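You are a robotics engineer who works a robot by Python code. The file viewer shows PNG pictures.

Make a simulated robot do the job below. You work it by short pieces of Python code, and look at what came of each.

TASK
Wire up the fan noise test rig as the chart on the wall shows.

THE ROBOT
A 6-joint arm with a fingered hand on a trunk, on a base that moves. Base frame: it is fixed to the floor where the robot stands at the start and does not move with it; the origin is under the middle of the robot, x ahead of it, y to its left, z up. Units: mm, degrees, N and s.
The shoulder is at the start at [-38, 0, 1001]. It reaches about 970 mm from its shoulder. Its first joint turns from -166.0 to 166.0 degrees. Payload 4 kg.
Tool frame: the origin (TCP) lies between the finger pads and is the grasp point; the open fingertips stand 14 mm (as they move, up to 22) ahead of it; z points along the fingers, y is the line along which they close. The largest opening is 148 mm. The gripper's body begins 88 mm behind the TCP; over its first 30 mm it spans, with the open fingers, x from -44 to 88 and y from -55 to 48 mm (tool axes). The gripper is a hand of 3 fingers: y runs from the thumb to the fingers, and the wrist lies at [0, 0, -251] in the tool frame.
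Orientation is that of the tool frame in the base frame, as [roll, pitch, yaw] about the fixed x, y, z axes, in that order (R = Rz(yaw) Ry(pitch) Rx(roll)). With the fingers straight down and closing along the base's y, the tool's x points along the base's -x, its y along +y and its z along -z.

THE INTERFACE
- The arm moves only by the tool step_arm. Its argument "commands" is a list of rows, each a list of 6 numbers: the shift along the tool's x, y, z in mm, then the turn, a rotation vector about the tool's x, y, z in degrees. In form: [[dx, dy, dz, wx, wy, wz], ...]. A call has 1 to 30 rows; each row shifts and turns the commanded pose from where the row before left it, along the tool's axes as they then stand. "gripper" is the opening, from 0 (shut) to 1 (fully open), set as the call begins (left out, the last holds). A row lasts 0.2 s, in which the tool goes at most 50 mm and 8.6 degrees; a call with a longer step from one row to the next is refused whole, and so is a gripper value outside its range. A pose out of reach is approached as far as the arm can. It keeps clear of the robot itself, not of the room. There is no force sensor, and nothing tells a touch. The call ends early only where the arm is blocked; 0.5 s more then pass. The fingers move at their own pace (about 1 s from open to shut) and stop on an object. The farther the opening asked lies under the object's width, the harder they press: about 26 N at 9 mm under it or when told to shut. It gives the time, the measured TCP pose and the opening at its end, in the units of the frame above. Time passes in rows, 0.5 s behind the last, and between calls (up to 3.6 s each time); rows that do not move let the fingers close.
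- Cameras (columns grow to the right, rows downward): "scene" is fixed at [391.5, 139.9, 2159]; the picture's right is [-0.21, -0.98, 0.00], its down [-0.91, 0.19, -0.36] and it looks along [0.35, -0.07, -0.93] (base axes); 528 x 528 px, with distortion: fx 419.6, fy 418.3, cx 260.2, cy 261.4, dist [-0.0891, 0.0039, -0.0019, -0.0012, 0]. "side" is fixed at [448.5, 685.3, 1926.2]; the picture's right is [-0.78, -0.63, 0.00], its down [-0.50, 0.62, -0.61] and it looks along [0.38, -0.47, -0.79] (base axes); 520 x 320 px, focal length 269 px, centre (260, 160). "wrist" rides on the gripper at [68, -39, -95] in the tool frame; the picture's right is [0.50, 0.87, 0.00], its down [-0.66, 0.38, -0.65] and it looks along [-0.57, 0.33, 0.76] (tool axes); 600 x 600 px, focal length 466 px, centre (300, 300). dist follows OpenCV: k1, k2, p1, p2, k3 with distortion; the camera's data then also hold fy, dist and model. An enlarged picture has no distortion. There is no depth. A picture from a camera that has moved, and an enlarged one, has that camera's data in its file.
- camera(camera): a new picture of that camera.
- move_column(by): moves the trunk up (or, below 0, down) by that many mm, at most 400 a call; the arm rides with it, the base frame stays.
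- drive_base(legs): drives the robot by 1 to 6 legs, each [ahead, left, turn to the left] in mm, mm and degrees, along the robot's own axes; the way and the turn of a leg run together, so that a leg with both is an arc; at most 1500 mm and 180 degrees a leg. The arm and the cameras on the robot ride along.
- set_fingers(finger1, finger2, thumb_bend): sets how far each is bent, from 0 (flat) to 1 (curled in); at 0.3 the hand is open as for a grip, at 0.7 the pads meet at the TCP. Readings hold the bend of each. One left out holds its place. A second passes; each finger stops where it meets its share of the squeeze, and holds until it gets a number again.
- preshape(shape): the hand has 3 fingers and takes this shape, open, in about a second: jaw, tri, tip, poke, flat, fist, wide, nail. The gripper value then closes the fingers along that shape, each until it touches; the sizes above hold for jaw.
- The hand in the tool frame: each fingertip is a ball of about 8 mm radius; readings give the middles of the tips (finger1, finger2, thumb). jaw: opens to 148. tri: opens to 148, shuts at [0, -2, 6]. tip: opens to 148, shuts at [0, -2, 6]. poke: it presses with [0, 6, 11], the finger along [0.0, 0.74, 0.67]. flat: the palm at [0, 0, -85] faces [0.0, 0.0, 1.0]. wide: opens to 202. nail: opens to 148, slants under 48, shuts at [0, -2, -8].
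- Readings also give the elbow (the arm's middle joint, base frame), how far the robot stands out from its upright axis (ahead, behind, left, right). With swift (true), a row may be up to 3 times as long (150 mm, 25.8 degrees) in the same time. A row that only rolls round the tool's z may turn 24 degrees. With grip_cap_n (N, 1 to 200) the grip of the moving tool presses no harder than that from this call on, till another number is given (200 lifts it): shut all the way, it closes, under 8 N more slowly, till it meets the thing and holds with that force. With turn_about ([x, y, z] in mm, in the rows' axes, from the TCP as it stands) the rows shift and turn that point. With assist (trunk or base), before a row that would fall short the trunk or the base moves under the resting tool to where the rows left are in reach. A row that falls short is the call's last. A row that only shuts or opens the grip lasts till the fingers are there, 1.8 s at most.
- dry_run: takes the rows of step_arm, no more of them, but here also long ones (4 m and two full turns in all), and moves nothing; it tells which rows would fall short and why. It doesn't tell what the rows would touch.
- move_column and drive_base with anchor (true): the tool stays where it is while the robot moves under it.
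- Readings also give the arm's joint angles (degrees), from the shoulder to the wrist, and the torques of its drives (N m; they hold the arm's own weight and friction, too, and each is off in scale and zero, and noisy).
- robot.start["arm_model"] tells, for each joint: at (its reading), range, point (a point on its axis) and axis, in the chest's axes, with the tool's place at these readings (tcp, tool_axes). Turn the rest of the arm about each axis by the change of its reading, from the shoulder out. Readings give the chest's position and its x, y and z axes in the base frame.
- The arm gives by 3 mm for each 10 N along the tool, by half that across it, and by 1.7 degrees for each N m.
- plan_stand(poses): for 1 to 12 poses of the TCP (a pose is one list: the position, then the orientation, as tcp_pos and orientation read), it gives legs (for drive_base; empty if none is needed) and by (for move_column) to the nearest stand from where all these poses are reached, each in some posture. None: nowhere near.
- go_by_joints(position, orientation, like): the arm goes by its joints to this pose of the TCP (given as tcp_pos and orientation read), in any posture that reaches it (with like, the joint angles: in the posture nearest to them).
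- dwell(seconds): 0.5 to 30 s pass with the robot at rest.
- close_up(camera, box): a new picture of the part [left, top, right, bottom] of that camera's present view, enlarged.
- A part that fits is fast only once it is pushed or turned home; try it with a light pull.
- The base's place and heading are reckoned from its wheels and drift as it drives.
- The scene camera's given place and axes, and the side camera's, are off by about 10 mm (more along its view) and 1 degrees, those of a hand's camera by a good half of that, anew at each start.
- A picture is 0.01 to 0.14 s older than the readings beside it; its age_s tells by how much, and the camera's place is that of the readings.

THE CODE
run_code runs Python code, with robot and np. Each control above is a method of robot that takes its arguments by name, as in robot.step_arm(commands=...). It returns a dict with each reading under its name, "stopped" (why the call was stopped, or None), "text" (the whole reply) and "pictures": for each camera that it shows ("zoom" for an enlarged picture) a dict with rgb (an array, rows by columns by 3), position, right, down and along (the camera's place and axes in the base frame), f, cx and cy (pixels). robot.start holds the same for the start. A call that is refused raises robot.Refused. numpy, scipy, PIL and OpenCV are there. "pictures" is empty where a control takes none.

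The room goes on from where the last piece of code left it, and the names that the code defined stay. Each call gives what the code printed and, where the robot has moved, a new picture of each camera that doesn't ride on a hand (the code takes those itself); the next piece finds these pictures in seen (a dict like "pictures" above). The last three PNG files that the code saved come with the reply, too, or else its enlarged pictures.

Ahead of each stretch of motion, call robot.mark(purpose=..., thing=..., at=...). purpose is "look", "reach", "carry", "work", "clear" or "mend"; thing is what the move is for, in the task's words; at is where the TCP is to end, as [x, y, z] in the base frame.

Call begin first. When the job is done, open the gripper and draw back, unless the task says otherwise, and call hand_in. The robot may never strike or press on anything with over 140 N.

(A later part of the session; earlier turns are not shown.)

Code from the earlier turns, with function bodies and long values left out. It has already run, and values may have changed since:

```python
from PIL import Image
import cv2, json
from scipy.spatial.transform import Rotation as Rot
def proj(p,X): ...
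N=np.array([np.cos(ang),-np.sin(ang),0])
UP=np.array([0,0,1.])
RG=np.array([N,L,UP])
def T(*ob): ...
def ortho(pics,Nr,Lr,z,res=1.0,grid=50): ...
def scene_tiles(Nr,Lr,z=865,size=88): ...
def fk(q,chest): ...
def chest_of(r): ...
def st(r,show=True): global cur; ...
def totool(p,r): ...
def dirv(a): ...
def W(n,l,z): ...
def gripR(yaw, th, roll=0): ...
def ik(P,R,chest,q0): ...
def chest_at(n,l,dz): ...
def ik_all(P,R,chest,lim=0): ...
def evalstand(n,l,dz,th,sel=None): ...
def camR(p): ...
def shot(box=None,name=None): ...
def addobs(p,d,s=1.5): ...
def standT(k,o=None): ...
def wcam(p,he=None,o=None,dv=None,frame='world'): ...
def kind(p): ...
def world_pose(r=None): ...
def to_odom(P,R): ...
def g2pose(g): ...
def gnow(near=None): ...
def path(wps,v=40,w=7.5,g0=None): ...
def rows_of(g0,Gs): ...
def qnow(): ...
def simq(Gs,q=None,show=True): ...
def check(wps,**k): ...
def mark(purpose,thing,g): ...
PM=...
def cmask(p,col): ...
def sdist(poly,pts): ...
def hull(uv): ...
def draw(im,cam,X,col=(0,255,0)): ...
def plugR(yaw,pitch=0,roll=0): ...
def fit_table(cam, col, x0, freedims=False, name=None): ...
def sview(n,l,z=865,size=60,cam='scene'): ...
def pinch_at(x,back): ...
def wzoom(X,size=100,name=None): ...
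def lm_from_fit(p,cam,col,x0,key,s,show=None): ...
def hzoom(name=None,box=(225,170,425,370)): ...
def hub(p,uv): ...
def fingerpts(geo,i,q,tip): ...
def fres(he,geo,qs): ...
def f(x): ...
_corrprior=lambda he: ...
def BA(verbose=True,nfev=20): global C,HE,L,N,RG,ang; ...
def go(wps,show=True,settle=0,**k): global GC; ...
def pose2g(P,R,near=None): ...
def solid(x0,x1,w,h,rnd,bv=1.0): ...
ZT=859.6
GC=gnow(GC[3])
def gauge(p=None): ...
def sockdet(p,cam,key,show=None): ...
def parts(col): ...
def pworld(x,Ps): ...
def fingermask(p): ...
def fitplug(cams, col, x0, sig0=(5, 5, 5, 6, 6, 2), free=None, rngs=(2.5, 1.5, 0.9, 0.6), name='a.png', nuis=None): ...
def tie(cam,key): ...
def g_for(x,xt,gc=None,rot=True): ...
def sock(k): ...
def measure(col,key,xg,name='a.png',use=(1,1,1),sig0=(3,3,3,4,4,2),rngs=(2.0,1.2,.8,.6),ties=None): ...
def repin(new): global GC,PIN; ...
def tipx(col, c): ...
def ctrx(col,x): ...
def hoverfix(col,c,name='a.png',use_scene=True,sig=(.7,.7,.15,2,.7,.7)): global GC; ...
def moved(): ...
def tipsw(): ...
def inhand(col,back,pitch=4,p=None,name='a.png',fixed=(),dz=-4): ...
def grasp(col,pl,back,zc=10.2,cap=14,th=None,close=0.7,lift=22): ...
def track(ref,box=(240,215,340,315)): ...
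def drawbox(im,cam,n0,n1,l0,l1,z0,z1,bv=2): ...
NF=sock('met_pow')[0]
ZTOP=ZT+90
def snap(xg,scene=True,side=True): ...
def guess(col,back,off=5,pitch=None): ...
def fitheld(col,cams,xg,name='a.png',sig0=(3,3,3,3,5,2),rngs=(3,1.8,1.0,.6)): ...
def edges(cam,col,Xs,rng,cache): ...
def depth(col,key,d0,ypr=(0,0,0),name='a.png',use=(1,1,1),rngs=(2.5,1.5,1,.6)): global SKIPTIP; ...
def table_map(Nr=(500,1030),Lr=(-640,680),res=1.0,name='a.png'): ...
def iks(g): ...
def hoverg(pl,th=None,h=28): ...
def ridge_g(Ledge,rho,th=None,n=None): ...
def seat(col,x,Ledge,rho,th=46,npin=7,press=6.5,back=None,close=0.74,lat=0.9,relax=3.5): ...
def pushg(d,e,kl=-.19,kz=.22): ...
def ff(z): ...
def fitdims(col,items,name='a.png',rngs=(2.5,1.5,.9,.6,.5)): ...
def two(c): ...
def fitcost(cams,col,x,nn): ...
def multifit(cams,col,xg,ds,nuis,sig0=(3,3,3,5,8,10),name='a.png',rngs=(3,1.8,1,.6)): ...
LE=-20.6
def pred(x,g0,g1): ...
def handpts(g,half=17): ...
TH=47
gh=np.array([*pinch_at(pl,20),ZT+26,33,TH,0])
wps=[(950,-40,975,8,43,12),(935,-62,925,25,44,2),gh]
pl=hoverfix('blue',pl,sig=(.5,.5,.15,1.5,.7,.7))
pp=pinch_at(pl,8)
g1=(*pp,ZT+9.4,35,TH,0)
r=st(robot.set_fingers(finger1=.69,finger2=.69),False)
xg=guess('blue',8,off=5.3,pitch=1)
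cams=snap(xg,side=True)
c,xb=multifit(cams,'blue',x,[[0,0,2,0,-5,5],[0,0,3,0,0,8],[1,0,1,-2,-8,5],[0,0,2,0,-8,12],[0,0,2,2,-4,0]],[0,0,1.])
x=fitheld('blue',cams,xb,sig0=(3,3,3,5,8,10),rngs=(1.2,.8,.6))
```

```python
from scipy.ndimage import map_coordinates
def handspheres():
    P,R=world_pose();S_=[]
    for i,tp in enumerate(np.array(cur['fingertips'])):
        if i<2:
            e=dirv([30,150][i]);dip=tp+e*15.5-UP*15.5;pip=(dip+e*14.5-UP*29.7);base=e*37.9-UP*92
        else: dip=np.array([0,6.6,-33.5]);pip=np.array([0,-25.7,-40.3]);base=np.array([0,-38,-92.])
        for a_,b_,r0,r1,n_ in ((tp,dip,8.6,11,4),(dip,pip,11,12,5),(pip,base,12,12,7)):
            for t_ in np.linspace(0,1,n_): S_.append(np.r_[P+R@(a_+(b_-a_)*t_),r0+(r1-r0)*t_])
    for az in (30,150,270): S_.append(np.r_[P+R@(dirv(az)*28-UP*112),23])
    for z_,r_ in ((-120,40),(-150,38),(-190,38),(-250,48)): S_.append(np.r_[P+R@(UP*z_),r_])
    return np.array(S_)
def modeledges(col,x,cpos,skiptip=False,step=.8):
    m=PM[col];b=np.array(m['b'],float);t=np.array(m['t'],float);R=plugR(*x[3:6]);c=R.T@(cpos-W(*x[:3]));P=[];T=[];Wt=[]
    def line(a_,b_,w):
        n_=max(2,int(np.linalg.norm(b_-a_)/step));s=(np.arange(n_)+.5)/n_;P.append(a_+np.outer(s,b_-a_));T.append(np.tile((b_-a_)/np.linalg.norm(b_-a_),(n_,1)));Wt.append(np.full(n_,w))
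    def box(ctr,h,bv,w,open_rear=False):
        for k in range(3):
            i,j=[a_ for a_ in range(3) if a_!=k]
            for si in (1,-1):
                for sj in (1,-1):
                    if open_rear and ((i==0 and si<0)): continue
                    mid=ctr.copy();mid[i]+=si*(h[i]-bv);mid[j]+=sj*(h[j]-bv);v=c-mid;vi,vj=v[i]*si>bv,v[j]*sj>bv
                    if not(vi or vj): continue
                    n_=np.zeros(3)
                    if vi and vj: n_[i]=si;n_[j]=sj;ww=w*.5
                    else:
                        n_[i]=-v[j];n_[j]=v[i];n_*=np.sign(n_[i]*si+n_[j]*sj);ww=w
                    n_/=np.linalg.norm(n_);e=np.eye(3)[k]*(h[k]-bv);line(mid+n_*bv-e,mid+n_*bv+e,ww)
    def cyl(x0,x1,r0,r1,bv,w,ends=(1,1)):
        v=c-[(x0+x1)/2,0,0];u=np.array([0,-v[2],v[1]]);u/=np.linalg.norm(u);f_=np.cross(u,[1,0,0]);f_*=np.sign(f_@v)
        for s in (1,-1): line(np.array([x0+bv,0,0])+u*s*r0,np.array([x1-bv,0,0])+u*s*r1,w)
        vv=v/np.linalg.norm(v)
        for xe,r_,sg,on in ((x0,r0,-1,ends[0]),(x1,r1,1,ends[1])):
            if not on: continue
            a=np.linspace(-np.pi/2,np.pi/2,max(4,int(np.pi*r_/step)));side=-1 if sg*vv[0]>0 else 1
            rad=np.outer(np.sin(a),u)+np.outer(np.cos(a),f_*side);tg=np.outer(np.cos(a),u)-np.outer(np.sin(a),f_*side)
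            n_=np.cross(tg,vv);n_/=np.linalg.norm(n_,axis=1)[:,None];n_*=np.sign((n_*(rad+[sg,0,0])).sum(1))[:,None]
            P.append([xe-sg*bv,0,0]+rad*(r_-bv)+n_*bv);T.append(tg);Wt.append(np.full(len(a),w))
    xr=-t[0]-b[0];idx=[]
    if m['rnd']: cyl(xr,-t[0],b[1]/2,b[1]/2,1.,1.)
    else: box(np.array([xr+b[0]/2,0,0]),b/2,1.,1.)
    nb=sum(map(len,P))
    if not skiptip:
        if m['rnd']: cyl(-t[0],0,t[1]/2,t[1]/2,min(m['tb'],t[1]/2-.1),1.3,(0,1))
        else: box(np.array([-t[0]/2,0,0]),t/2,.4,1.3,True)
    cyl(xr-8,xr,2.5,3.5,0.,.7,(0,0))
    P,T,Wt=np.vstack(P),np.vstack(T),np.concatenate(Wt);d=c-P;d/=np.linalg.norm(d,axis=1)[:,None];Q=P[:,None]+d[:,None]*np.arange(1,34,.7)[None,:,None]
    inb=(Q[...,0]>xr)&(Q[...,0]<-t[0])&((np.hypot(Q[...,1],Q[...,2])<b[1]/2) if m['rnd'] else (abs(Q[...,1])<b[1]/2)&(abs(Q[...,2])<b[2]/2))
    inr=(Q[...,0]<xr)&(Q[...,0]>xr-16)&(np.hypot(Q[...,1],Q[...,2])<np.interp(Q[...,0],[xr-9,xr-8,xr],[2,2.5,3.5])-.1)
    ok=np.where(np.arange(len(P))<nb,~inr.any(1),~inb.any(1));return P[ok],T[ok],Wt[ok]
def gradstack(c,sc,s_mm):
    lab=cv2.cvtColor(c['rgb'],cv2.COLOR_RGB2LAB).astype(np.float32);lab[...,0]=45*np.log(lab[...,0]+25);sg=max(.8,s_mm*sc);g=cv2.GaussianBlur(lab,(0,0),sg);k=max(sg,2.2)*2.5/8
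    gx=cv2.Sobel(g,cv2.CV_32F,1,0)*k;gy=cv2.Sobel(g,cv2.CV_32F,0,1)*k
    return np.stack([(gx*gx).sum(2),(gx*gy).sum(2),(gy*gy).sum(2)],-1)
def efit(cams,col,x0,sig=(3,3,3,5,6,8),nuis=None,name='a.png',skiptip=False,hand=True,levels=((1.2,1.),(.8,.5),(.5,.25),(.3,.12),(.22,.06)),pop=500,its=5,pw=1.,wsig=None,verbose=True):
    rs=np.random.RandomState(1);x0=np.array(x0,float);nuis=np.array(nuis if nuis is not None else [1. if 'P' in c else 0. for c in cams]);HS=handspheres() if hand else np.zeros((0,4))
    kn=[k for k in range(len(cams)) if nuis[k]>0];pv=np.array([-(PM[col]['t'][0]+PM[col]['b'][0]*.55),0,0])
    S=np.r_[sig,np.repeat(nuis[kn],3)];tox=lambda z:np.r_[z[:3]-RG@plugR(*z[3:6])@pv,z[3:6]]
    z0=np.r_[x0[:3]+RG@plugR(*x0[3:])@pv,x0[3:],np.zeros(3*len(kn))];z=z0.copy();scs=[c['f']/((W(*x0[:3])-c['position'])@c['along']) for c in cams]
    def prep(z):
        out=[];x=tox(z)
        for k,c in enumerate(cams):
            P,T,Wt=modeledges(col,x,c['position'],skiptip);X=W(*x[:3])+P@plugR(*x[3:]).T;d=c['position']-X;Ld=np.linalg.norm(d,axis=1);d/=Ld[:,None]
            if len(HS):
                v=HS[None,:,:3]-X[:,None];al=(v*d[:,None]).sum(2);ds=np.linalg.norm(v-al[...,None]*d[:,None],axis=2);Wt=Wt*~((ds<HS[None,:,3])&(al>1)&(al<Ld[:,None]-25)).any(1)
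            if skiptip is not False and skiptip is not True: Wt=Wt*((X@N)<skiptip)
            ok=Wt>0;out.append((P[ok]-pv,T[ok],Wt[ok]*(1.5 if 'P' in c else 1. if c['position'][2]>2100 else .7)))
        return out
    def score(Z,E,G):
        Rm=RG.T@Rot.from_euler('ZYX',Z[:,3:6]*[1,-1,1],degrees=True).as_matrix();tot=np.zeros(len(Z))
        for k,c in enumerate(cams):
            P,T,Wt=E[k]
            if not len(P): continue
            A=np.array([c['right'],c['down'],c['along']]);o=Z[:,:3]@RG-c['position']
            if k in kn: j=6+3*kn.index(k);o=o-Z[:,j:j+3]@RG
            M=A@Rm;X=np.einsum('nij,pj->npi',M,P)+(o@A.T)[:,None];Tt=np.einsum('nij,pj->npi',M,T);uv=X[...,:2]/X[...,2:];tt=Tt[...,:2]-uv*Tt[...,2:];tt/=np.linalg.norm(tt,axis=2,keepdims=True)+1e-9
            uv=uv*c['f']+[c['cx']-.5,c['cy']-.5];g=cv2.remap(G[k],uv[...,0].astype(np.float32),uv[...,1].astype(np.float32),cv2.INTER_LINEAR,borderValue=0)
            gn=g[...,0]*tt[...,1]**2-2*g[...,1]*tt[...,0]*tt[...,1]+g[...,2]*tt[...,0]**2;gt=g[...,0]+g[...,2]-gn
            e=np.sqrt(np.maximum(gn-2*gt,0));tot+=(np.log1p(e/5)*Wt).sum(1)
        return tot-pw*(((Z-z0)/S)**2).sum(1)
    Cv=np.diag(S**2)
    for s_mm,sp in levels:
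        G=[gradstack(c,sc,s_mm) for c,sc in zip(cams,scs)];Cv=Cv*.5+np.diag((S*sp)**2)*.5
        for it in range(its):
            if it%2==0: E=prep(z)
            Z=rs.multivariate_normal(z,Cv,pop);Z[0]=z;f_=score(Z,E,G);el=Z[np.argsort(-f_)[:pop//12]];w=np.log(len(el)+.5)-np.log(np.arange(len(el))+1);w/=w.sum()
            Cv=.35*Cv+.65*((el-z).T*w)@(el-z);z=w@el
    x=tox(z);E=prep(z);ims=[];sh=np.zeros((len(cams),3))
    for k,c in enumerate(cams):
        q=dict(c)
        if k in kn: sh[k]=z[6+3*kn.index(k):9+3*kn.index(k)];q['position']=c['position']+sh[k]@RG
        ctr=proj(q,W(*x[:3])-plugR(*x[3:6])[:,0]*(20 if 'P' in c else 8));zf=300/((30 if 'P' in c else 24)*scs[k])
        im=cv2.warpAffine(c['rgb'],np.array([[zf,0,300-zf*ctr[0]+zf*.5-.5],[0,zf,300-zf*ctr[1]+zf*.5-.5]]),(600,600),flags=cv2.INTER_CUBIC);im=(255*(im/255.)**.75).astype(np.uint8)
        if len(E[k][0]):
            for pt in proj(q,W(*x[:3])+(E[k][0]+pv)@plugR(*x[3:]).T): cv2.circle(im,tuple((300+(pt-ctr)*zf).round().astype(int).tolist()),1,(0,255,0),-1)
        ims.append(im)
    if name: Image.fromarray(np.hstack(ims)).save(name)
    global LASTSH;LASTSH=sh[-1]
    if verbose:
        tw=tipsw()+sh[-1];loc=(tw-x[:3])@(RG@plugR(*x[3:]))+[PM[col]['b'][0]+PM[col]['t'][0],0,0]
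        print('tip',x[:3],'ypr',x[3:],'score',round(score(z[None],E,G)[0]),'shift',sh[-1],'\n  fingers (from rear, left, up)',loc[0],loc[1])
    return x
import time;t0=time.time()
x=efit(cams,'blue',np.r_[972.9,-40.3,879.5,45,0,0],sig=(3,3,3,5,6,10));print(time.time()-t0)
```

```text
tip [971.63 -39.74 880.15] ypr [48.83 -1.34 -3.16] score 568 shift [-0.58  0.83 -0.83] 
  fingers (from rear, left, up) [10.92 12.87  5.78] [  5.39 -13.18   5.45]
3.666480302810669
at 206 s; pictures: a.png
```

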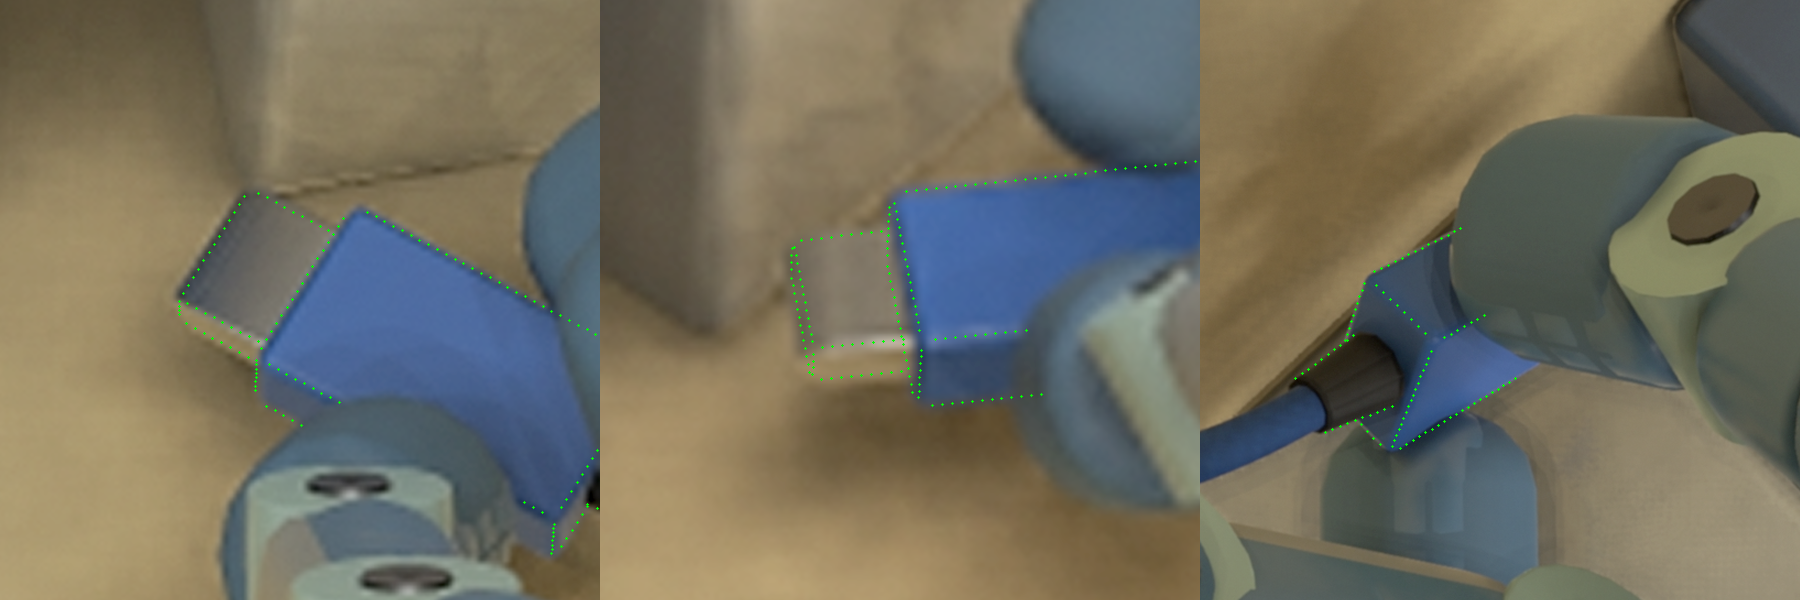

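```python
PM['blue']['t']=(8.6,11.4,4.4);x[:3]+=RG@plugR(*x[3:])[:,0]*.5
rel=(x.copy(),GC.copy())
gr=np.array([NF+1,LE-3,ZTOP+23,-9,46,22.])
wps=[(941,-52,915,15,46,2),(938,-36,965,-4,45,14),(960,-27,977,-8,46,20),gr]
simq(path(wps,g0=GC,v=22,w=5)[1]);print(pred(*rel,gr))
mark('carry','blue cable plug',gr)
go(wps,cmd=True,v=22,w=5,settle=1)
xg=pred(*rel,GC);cams=snap(xg,side=True);x=efit(cams,'blue',xg)
```

```text
n 13 end q [-7. 18. 80.  7. 20. 18.] min [ -7.  11.  80.   5.  18. -77.] max [ 4. 20. 91. 57. 30. 19.] step [ 2.  3.  4. 11.  4. 16.] err 0.0
[1012.77  -19.97  965.72    7.5     4.08   18.2 ]
t 208.7 g [985.48 -24.57 974.08  -9.03  46.3   22.2 ] err [ 0.06 -0.97  1.48 -0.03  0.3   0.2 ] q [-6.7 17.6 79.8  7.8 19.4 18. ] tips [[9.0, 3.6, 6.7], [-18.0, 7.3, 8.1]]
tip [1012.83  -20.33  966.15] ypr [11.4   7.56 15.01] score 431 shift [-1.44  0.18 -1.13] 
  fingers (from rear, left, up) [ 9.85 13.84  7.39] [  3.16 -12.59   6.4 ]
at 209 s; pictures: scene, side, a.png
```

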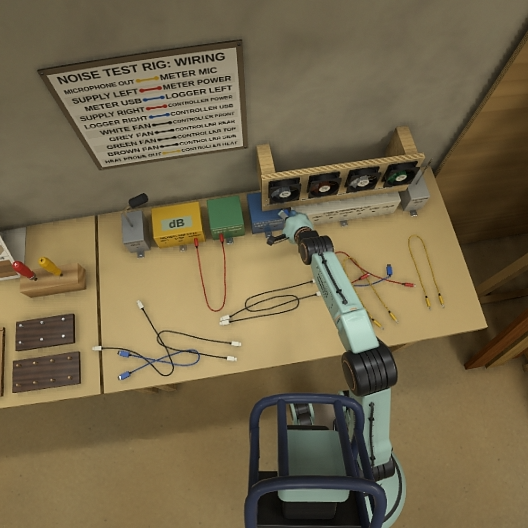

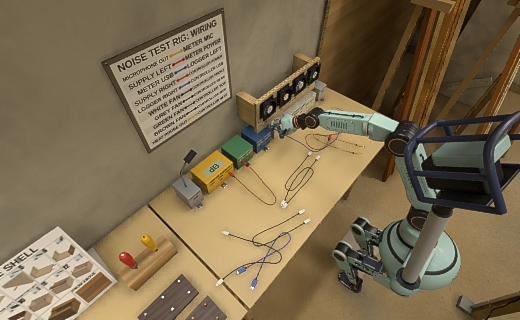

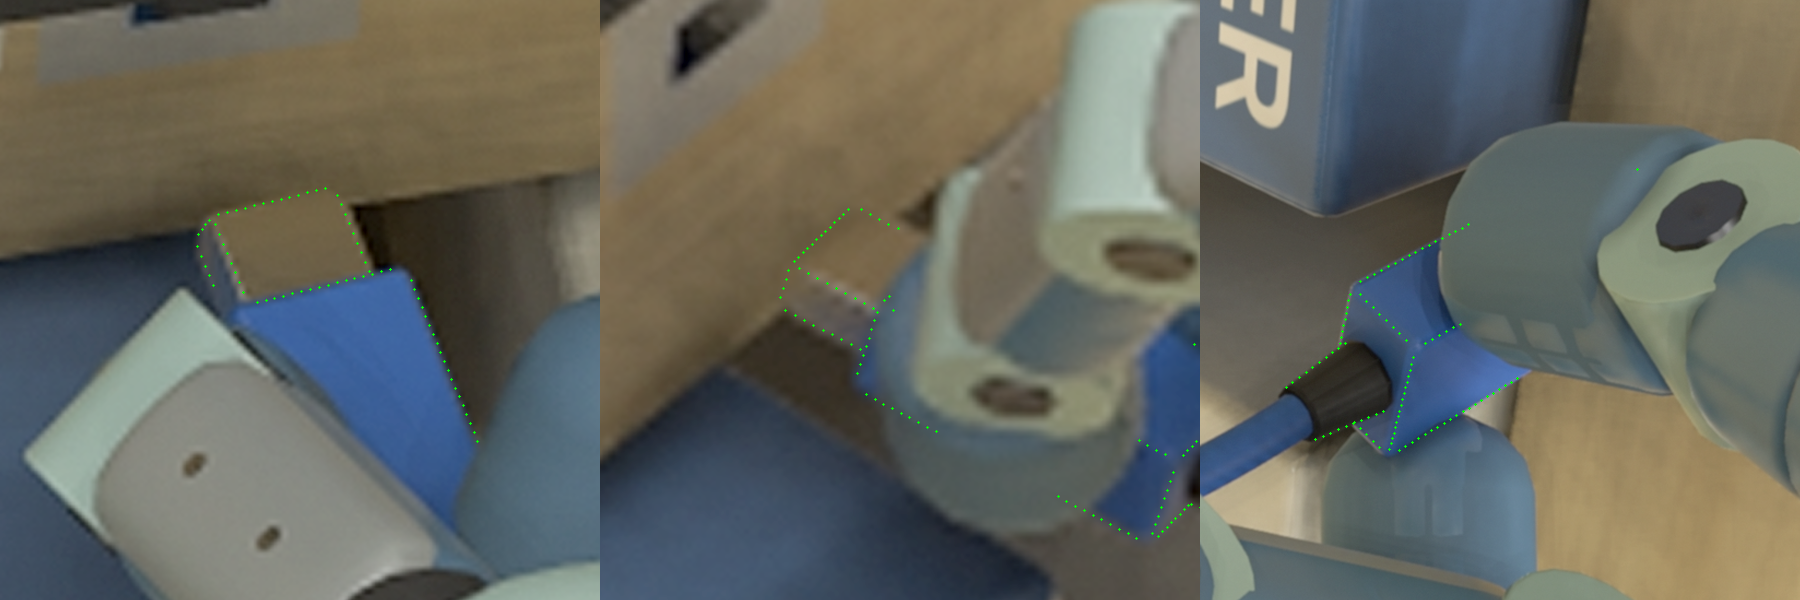

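```python
Rt=RG@plugR(3,1,17);Q=np.array([NF+3,LE+.3,ZTOP-.3])+Rt[:,2]*4.5-Rt[:,1]*.5
xt=np.r_[Q+Rt[:,0]*29.9,3,1,17];g1=g_for(x,xt);print(g1)
dn=-Rt[:,2]+Rt[:,0]*.25
mark('work','blue cable plug',g1)
go([g1+[0,0,2,0,0,0],g1+np.r_[dn*9,0,0,0]],cmd=True,v=6,w=4,grip_cap_n=200)
cams=snap(xt,side=True);x=efit(cams,'blue',xt,sig=(3,3,2,8,6,8))
```

```text
[990.64 -20.06 963.6  -19.97  38.65  21.42]
t 211.4 g [993.13 -19.38 957.49 -20.23  38.6   21.6 ] err [ 0.24 -2.07  2.46 -0.26 -0.05  0.18] q [-9.7 22.3 71.1 -9.7 30.4 42.7] tips [[9.3, 5.6, 6.2], [-13.5, 7.1, 6.8]]
tip [1017.3   -25.23  953.87] ypr [ 3.97 -4.35  1.87] score 132 shift [ 0.42 -0.27  0.58] 
  fingers (from rear, left, up) [15.18 16.25  4.25] [ 8.46 -4.14 -3.58]
at 211 s; pictures: scene, side, a.png
```

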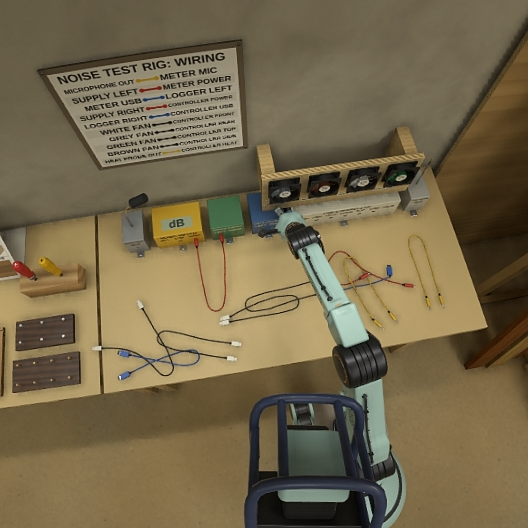

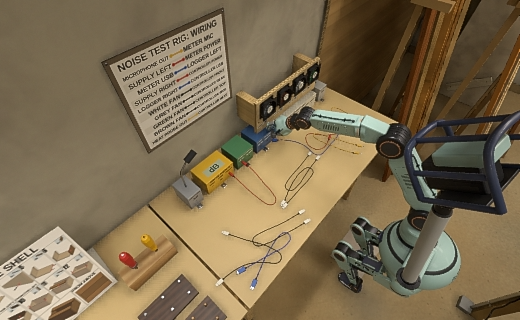

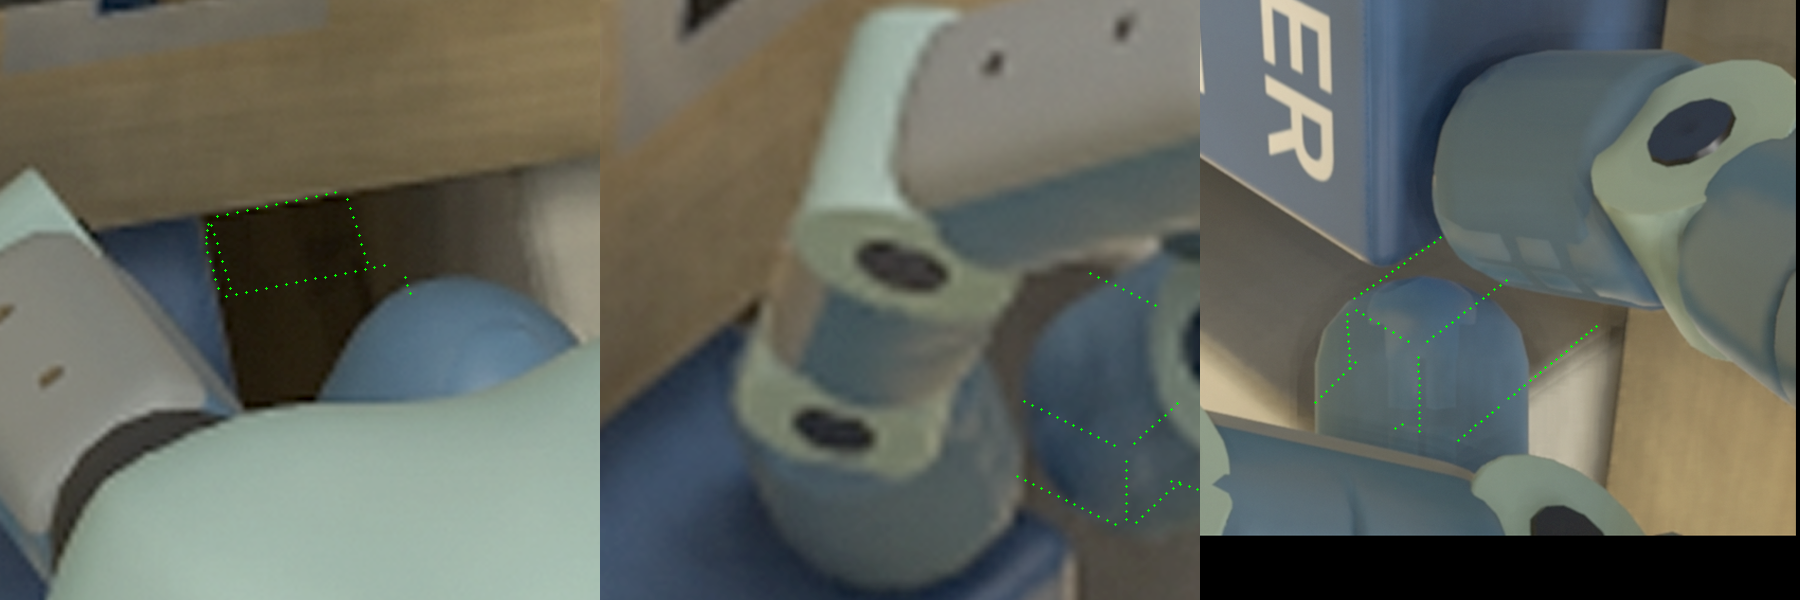

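```python
b=sview(930,-40,870,70,'side');Image.fromarray(cv2.resize(b['rgb'],None,fx=2,fy=2)).save('b.png')
p=shot(None,'c.png');t=table_map((560,1000),(-440,120),0.6,'a.png')
```

```text
at 211 s; pictures: b.png, c.png, a.png
```

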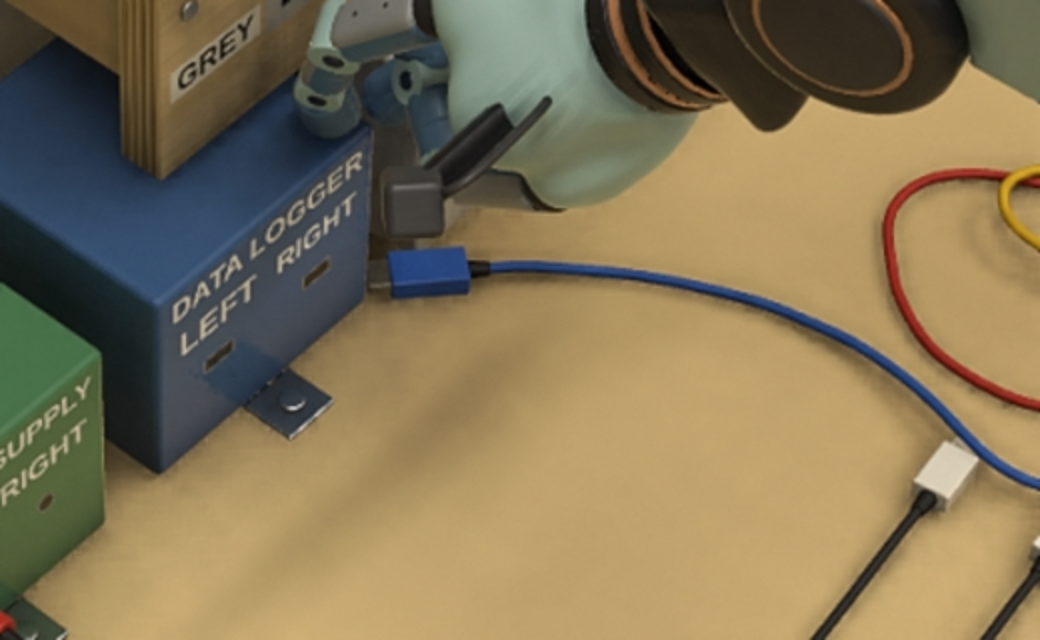

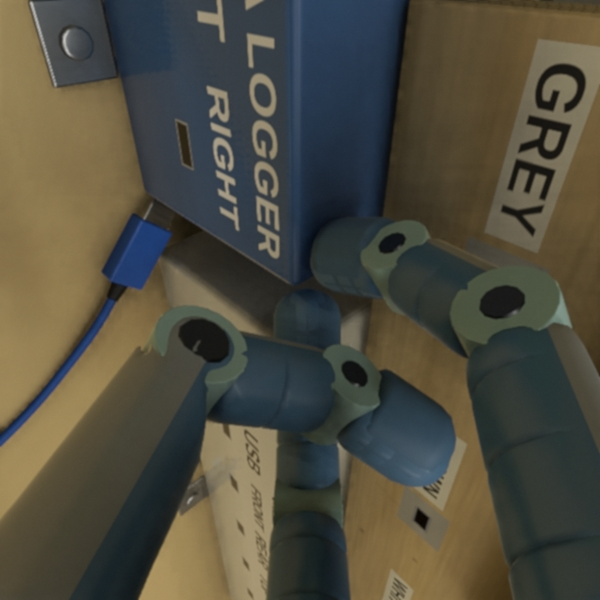

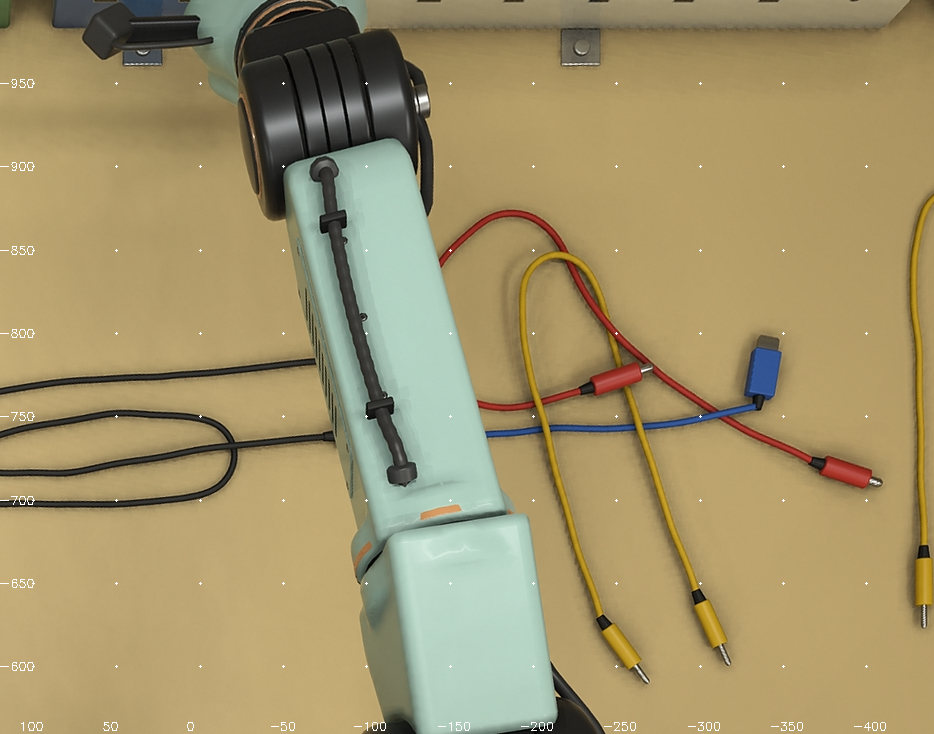

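```python
c0=(972,-43,45)
cams=[sview(c0[0],c0[1],865,30,'side'),wcam(wzoom(W(c0[0],c0[1],865),170))]
xx=efit(cams,'blue',tipx('blue',c0),sig=(5,5,.3,6,1,1),nuis=[.4,1.],name='b.png');pl=ctrx('blue',xx);print(pl)
gh=np.array([*pinch_at(pl,20),ZT+26,28,TH,0])
wps=[GC+[-4,0,12,2,0,0],(950,-35,972,0,42,12),(938,-58,925,20,44,2),gh]
simq(path(wps,g0=GC,v=30,w=5)[1])
mark('mend','blue cable plug',gh)
go(wps[:1],cmd=True,v=20,show=False)
r=st(robot.set_fingers(finger1=0.632,finger2=0.636),False)
go(wps[1:],cmd=True,v=30,w=5,settle=1,grip_cap_n=11)
def hoverfix2(col,c,name='a.png',sig=(1,1,.25,2.5,1.5,1.5),scene=True):
    cams=([sview(c[0],c[1],866,40)] if scene else [])+[wcam(wzoom(W(c[0],c[1],866),170))]
    x=efit(cams,col,tipx(col,c),sig=sig,name=name,verbose=False,nuis=[0]*(len(cams)-1)+[1.3]);g=gnow(GC[3]);g[:3]+=LASTSH
    print('plug',ctrx(col,x),x[2]-ZT,x[4:],'shift',LASTSH,'true-cmd',g-GC);GC[:3]=g[:3];return ctrx(col,x)
pl=hoverfix2('blue',pl)
```

```text
tip [990.84 -25.64 863.44] ypr [46.1  -1.61 -1.1 ] score 811 shift [-0.87  1.06 -1.62] 
  fingers (from rear, left, up) [47.82  7.15 95.12] [29.1  -2.68 86.44]
[975.24 -41.85  46.1 ]
n 13 end q [  3.  22.  86.  56.  28. -75.] min [ -9.  14.  71.  -6.  27. -75.] max [ 3. 22. 88. 56. 31. 37.] step [ 1.  3.  3. 10.  1. 14.] err 0.0
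t 216.4 g [961.8  -57.11 885.81  27.97  47.1   -0.1 ] err [ 0.43 -0.85  0.21 -0.03  0.1  -0.1 ] q [  3.4  22.1  85.5  56.3  27.9 -75. ] tips [[18.2, 10.4, 5.2], [-18.0, 10.8, 5.8]]
plug [975.22 -41.39  47.28] 4.070266562149982 [-0.95 -0.39] shift [-0.52  0.93  0.2 ] true-cmd [-0.1   0.08  0.41 -0.03  0.1  -0.1 ]
at 216 s; pictures: scene, side, b.png, a.png
```

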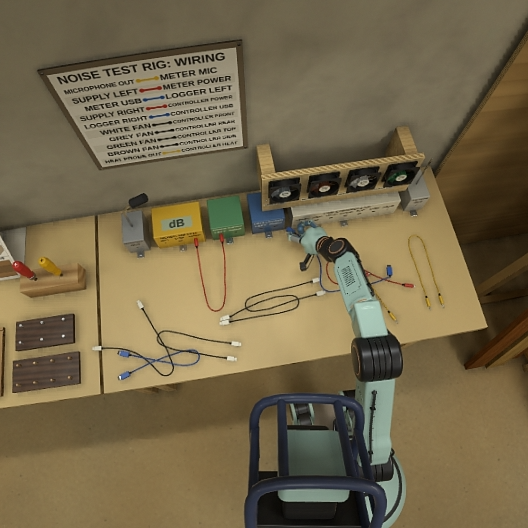

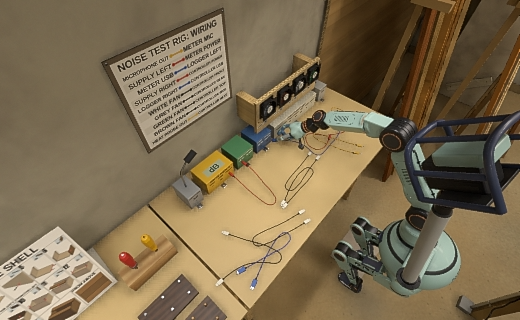

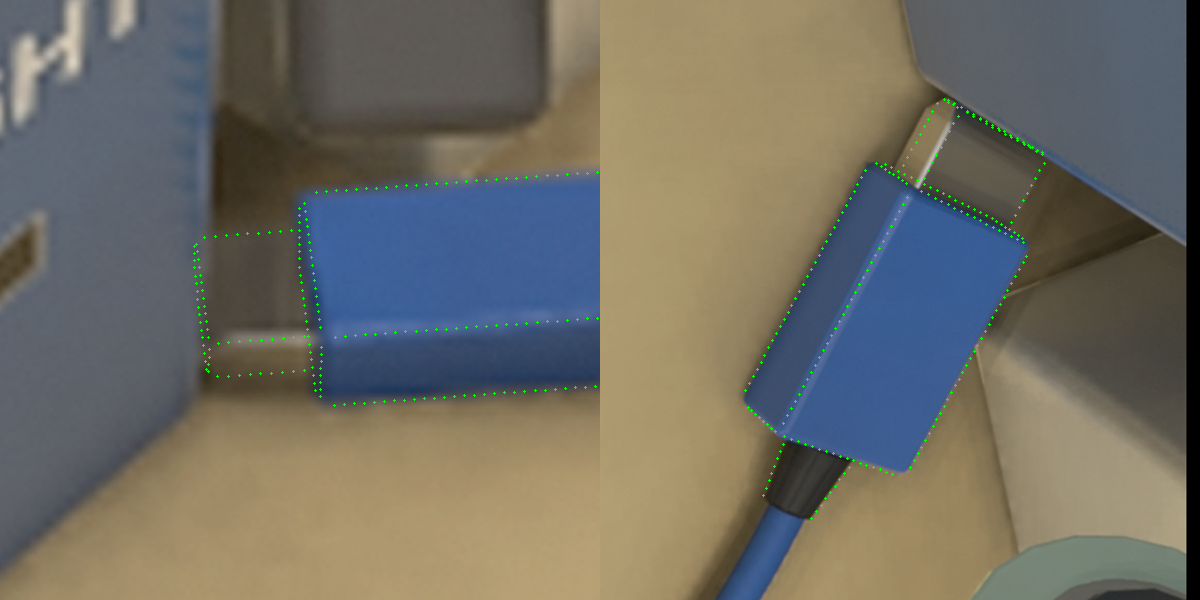

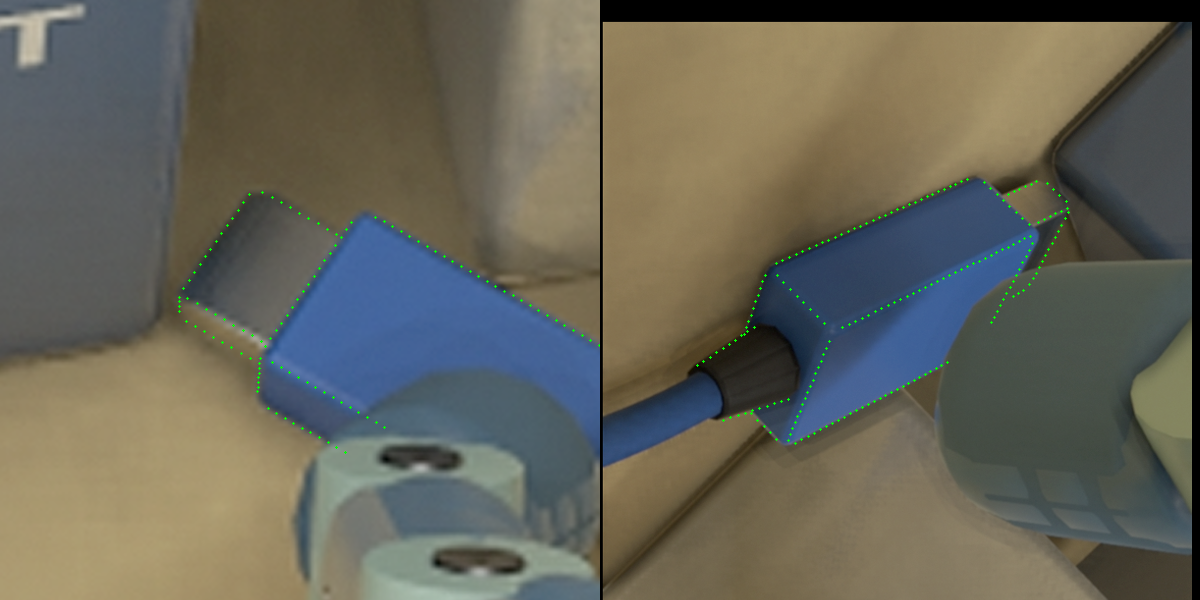

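```python
mark('mend','blue cable plug',(963,-30.5,869.4,4,TH,0))
r=st(robot.set_fingers(finger1=0.6,finger2=0.645),False)
go([(965.5,-52,877,22,TH,0),(965.9,-51.6,869.5,22,TH,0),(964.5,-41,869.4,13,TH,0),(962.5,-31,869.4,4,TH,0)],cmd=True,v=7,w=4,settle=0)
c0=(968,-30,8);cams=snap(tipx('blue',c0),side=True)
x=efit(cams,'blue',tipx('blue',c0),sig=(5,3,.4,8,1.5,2));pl=ctrx('blue',x);print(pl)
```

```text
t 220.4 g [962.43 -31.75 869.61   3.67  47.1    0.2 ] err [-0.07 -0.75  0.21 -0.33  0.1   0.2 ] q [ -8.2  20.9  91.  -27.3   9.   28.5] tips [[23.4, 12.5, 6.3], [-16.9, 9.6, 6.2]]
tip [1001.1   -26.72  864.08] ypr [11.14 -0.14 -0.8 ] score 637 shift [-1.54  0.67 -0.43] 
  fingers (from rear, left, up) [ 2.71 26.09  8.93] [ -4.55 -13.56   6.16]
[979.03 -31.07  11.14]
at 220 s; pictures: scene, side, a.png
```

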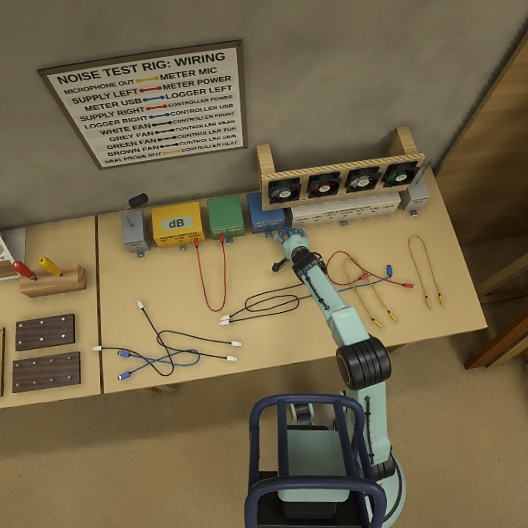

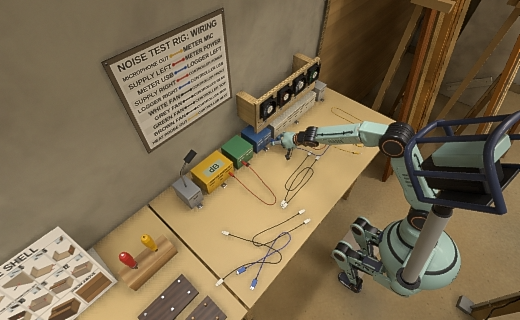

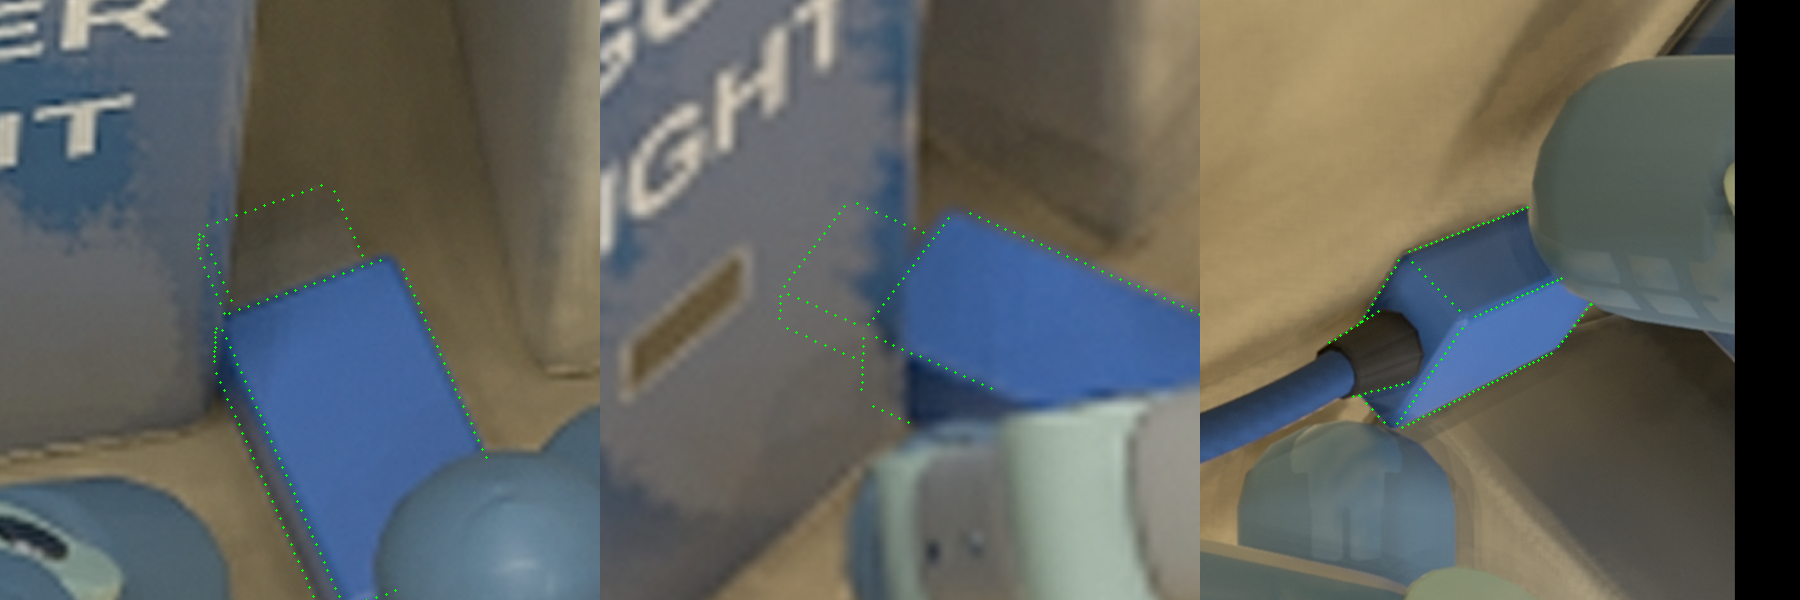

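```python
GC[:3]=gnow(GC[3])[:3]+LASTSH*.7
pp=pinch_at(pl,8.5);g1=np.array([*pp,ZT+9.9,10,TH,0]);print(g1)
mark('mend','blue cable plug',g1)
r=st(robot.set_fingers(finger1=0.628,finger2=0.628),False)
go([g1+[-6,-1.2,0,0,0,0],g1],cmd=True,v=6,grip_cap_n=10)
r=st(robot.set_fingers(finger1=.685,finger2=.685),False);print(r['bend'],r['fingertips'][:2],gnow(GC[3])-GC,tipsw().mean(0)[2]-ZT)
go([GC+[-5,-1,3.5,0,0,0],GC+[-48,-8,3,4,0,0]],cmd=True,v=14)
xg=guess('blue',8.5,off=5.5,pitch=0);cams=snap(xg,side=True);x=efit(cams,'blue',xg)
```

```text
[970.69 -32.71 869.5   10.    47.     0.  ]
t 222.3 g [972.5  -32.14 869.89   9.57  47.     0.2 ] err [ 1.82  0.57  0.39 -0.43  0.    0.2 ] q [ -5.7  22.1  88.6  14.    9.7 -17.6] tips [[20.0, 11.0, 5.4], [-18.8, 11.5, 4.9]]
[0.66, 0.64, 1.0] [[12.0, 7.3, 7.1], [-16.0, 10.5, 7.2]] [ 1.5   0.86  0.89 -0.43  0.    0.2 ] 11.025768419802603
t 225.3 g [922.84 -41.9  872.24  13.87  47.3   -0.1 ] err [ 0.15 -1.19 -0.26 -0.13  0.3  -0.1 ] q [ -3.6  15.5 100.   57.6   8.5 -65.2] tips [[10.5, 5.7, 6.7], [-15.5, 11.3, 7.5]]
tip [951.98 -28.15 864.16] ypr [28.65 -0.84  6.07] score 530 shift [-0.04  2.05 -0.04] 
  fingers (from rear, left, up) [ 7.09 14.6   4.28] [  4.64 -11.13  10.62]
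at 226 s; pictures: scene, side, a.png
```

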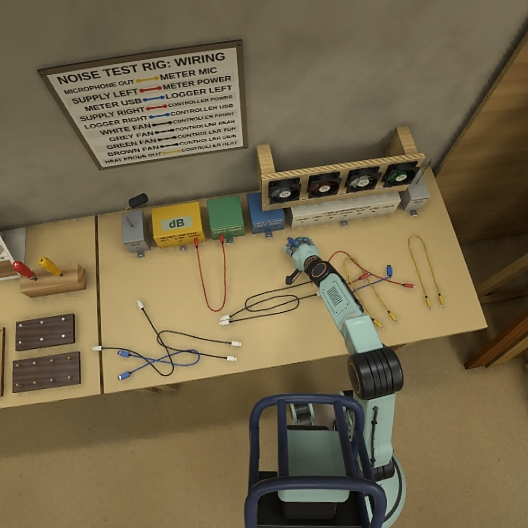

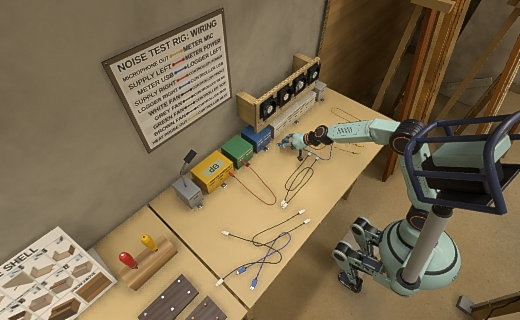

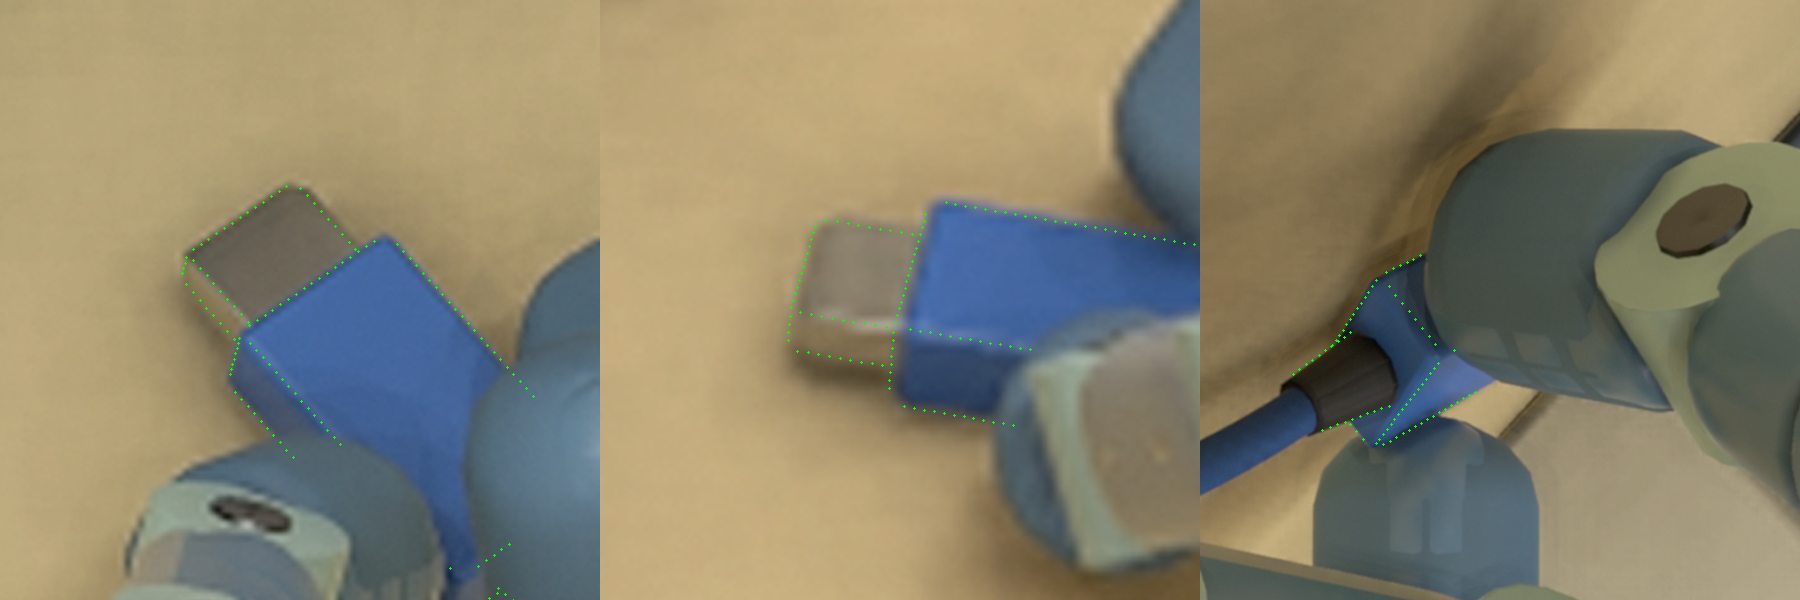

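```python
mark('mend','blue cable plug',(930,-40,870,28,48,0))
r=st(robot.set_fingers(finger1=0.622,finger2=0.622),False)
cams=snap(x,side=True);x=efit(cams,'blue',np.r_[x[:2],ZT+4.5,x[3],0,0],sig=(2,2,.3,4,1,1.5));pl=ctrx('blue',x);print(pl,gnow(GC[3])+np.r_[LASTSH,0,0,0]-GC)
```

```text
tip [951.38 -28.34 864.06] ypr [30.13 -0.06 -0.21] score 735 shift [-1.91  1.18 -1.36] 
  fingers (from rear, left, up) [11.44 22.5  10.99] [  1.44 -15.72   9.89]
[931.91 -39.63  30.13] [-1.28  0.51 -0.62 -0.23  0.3  -0.  ]
at 227 s; pictures: scene, side, a.png
```

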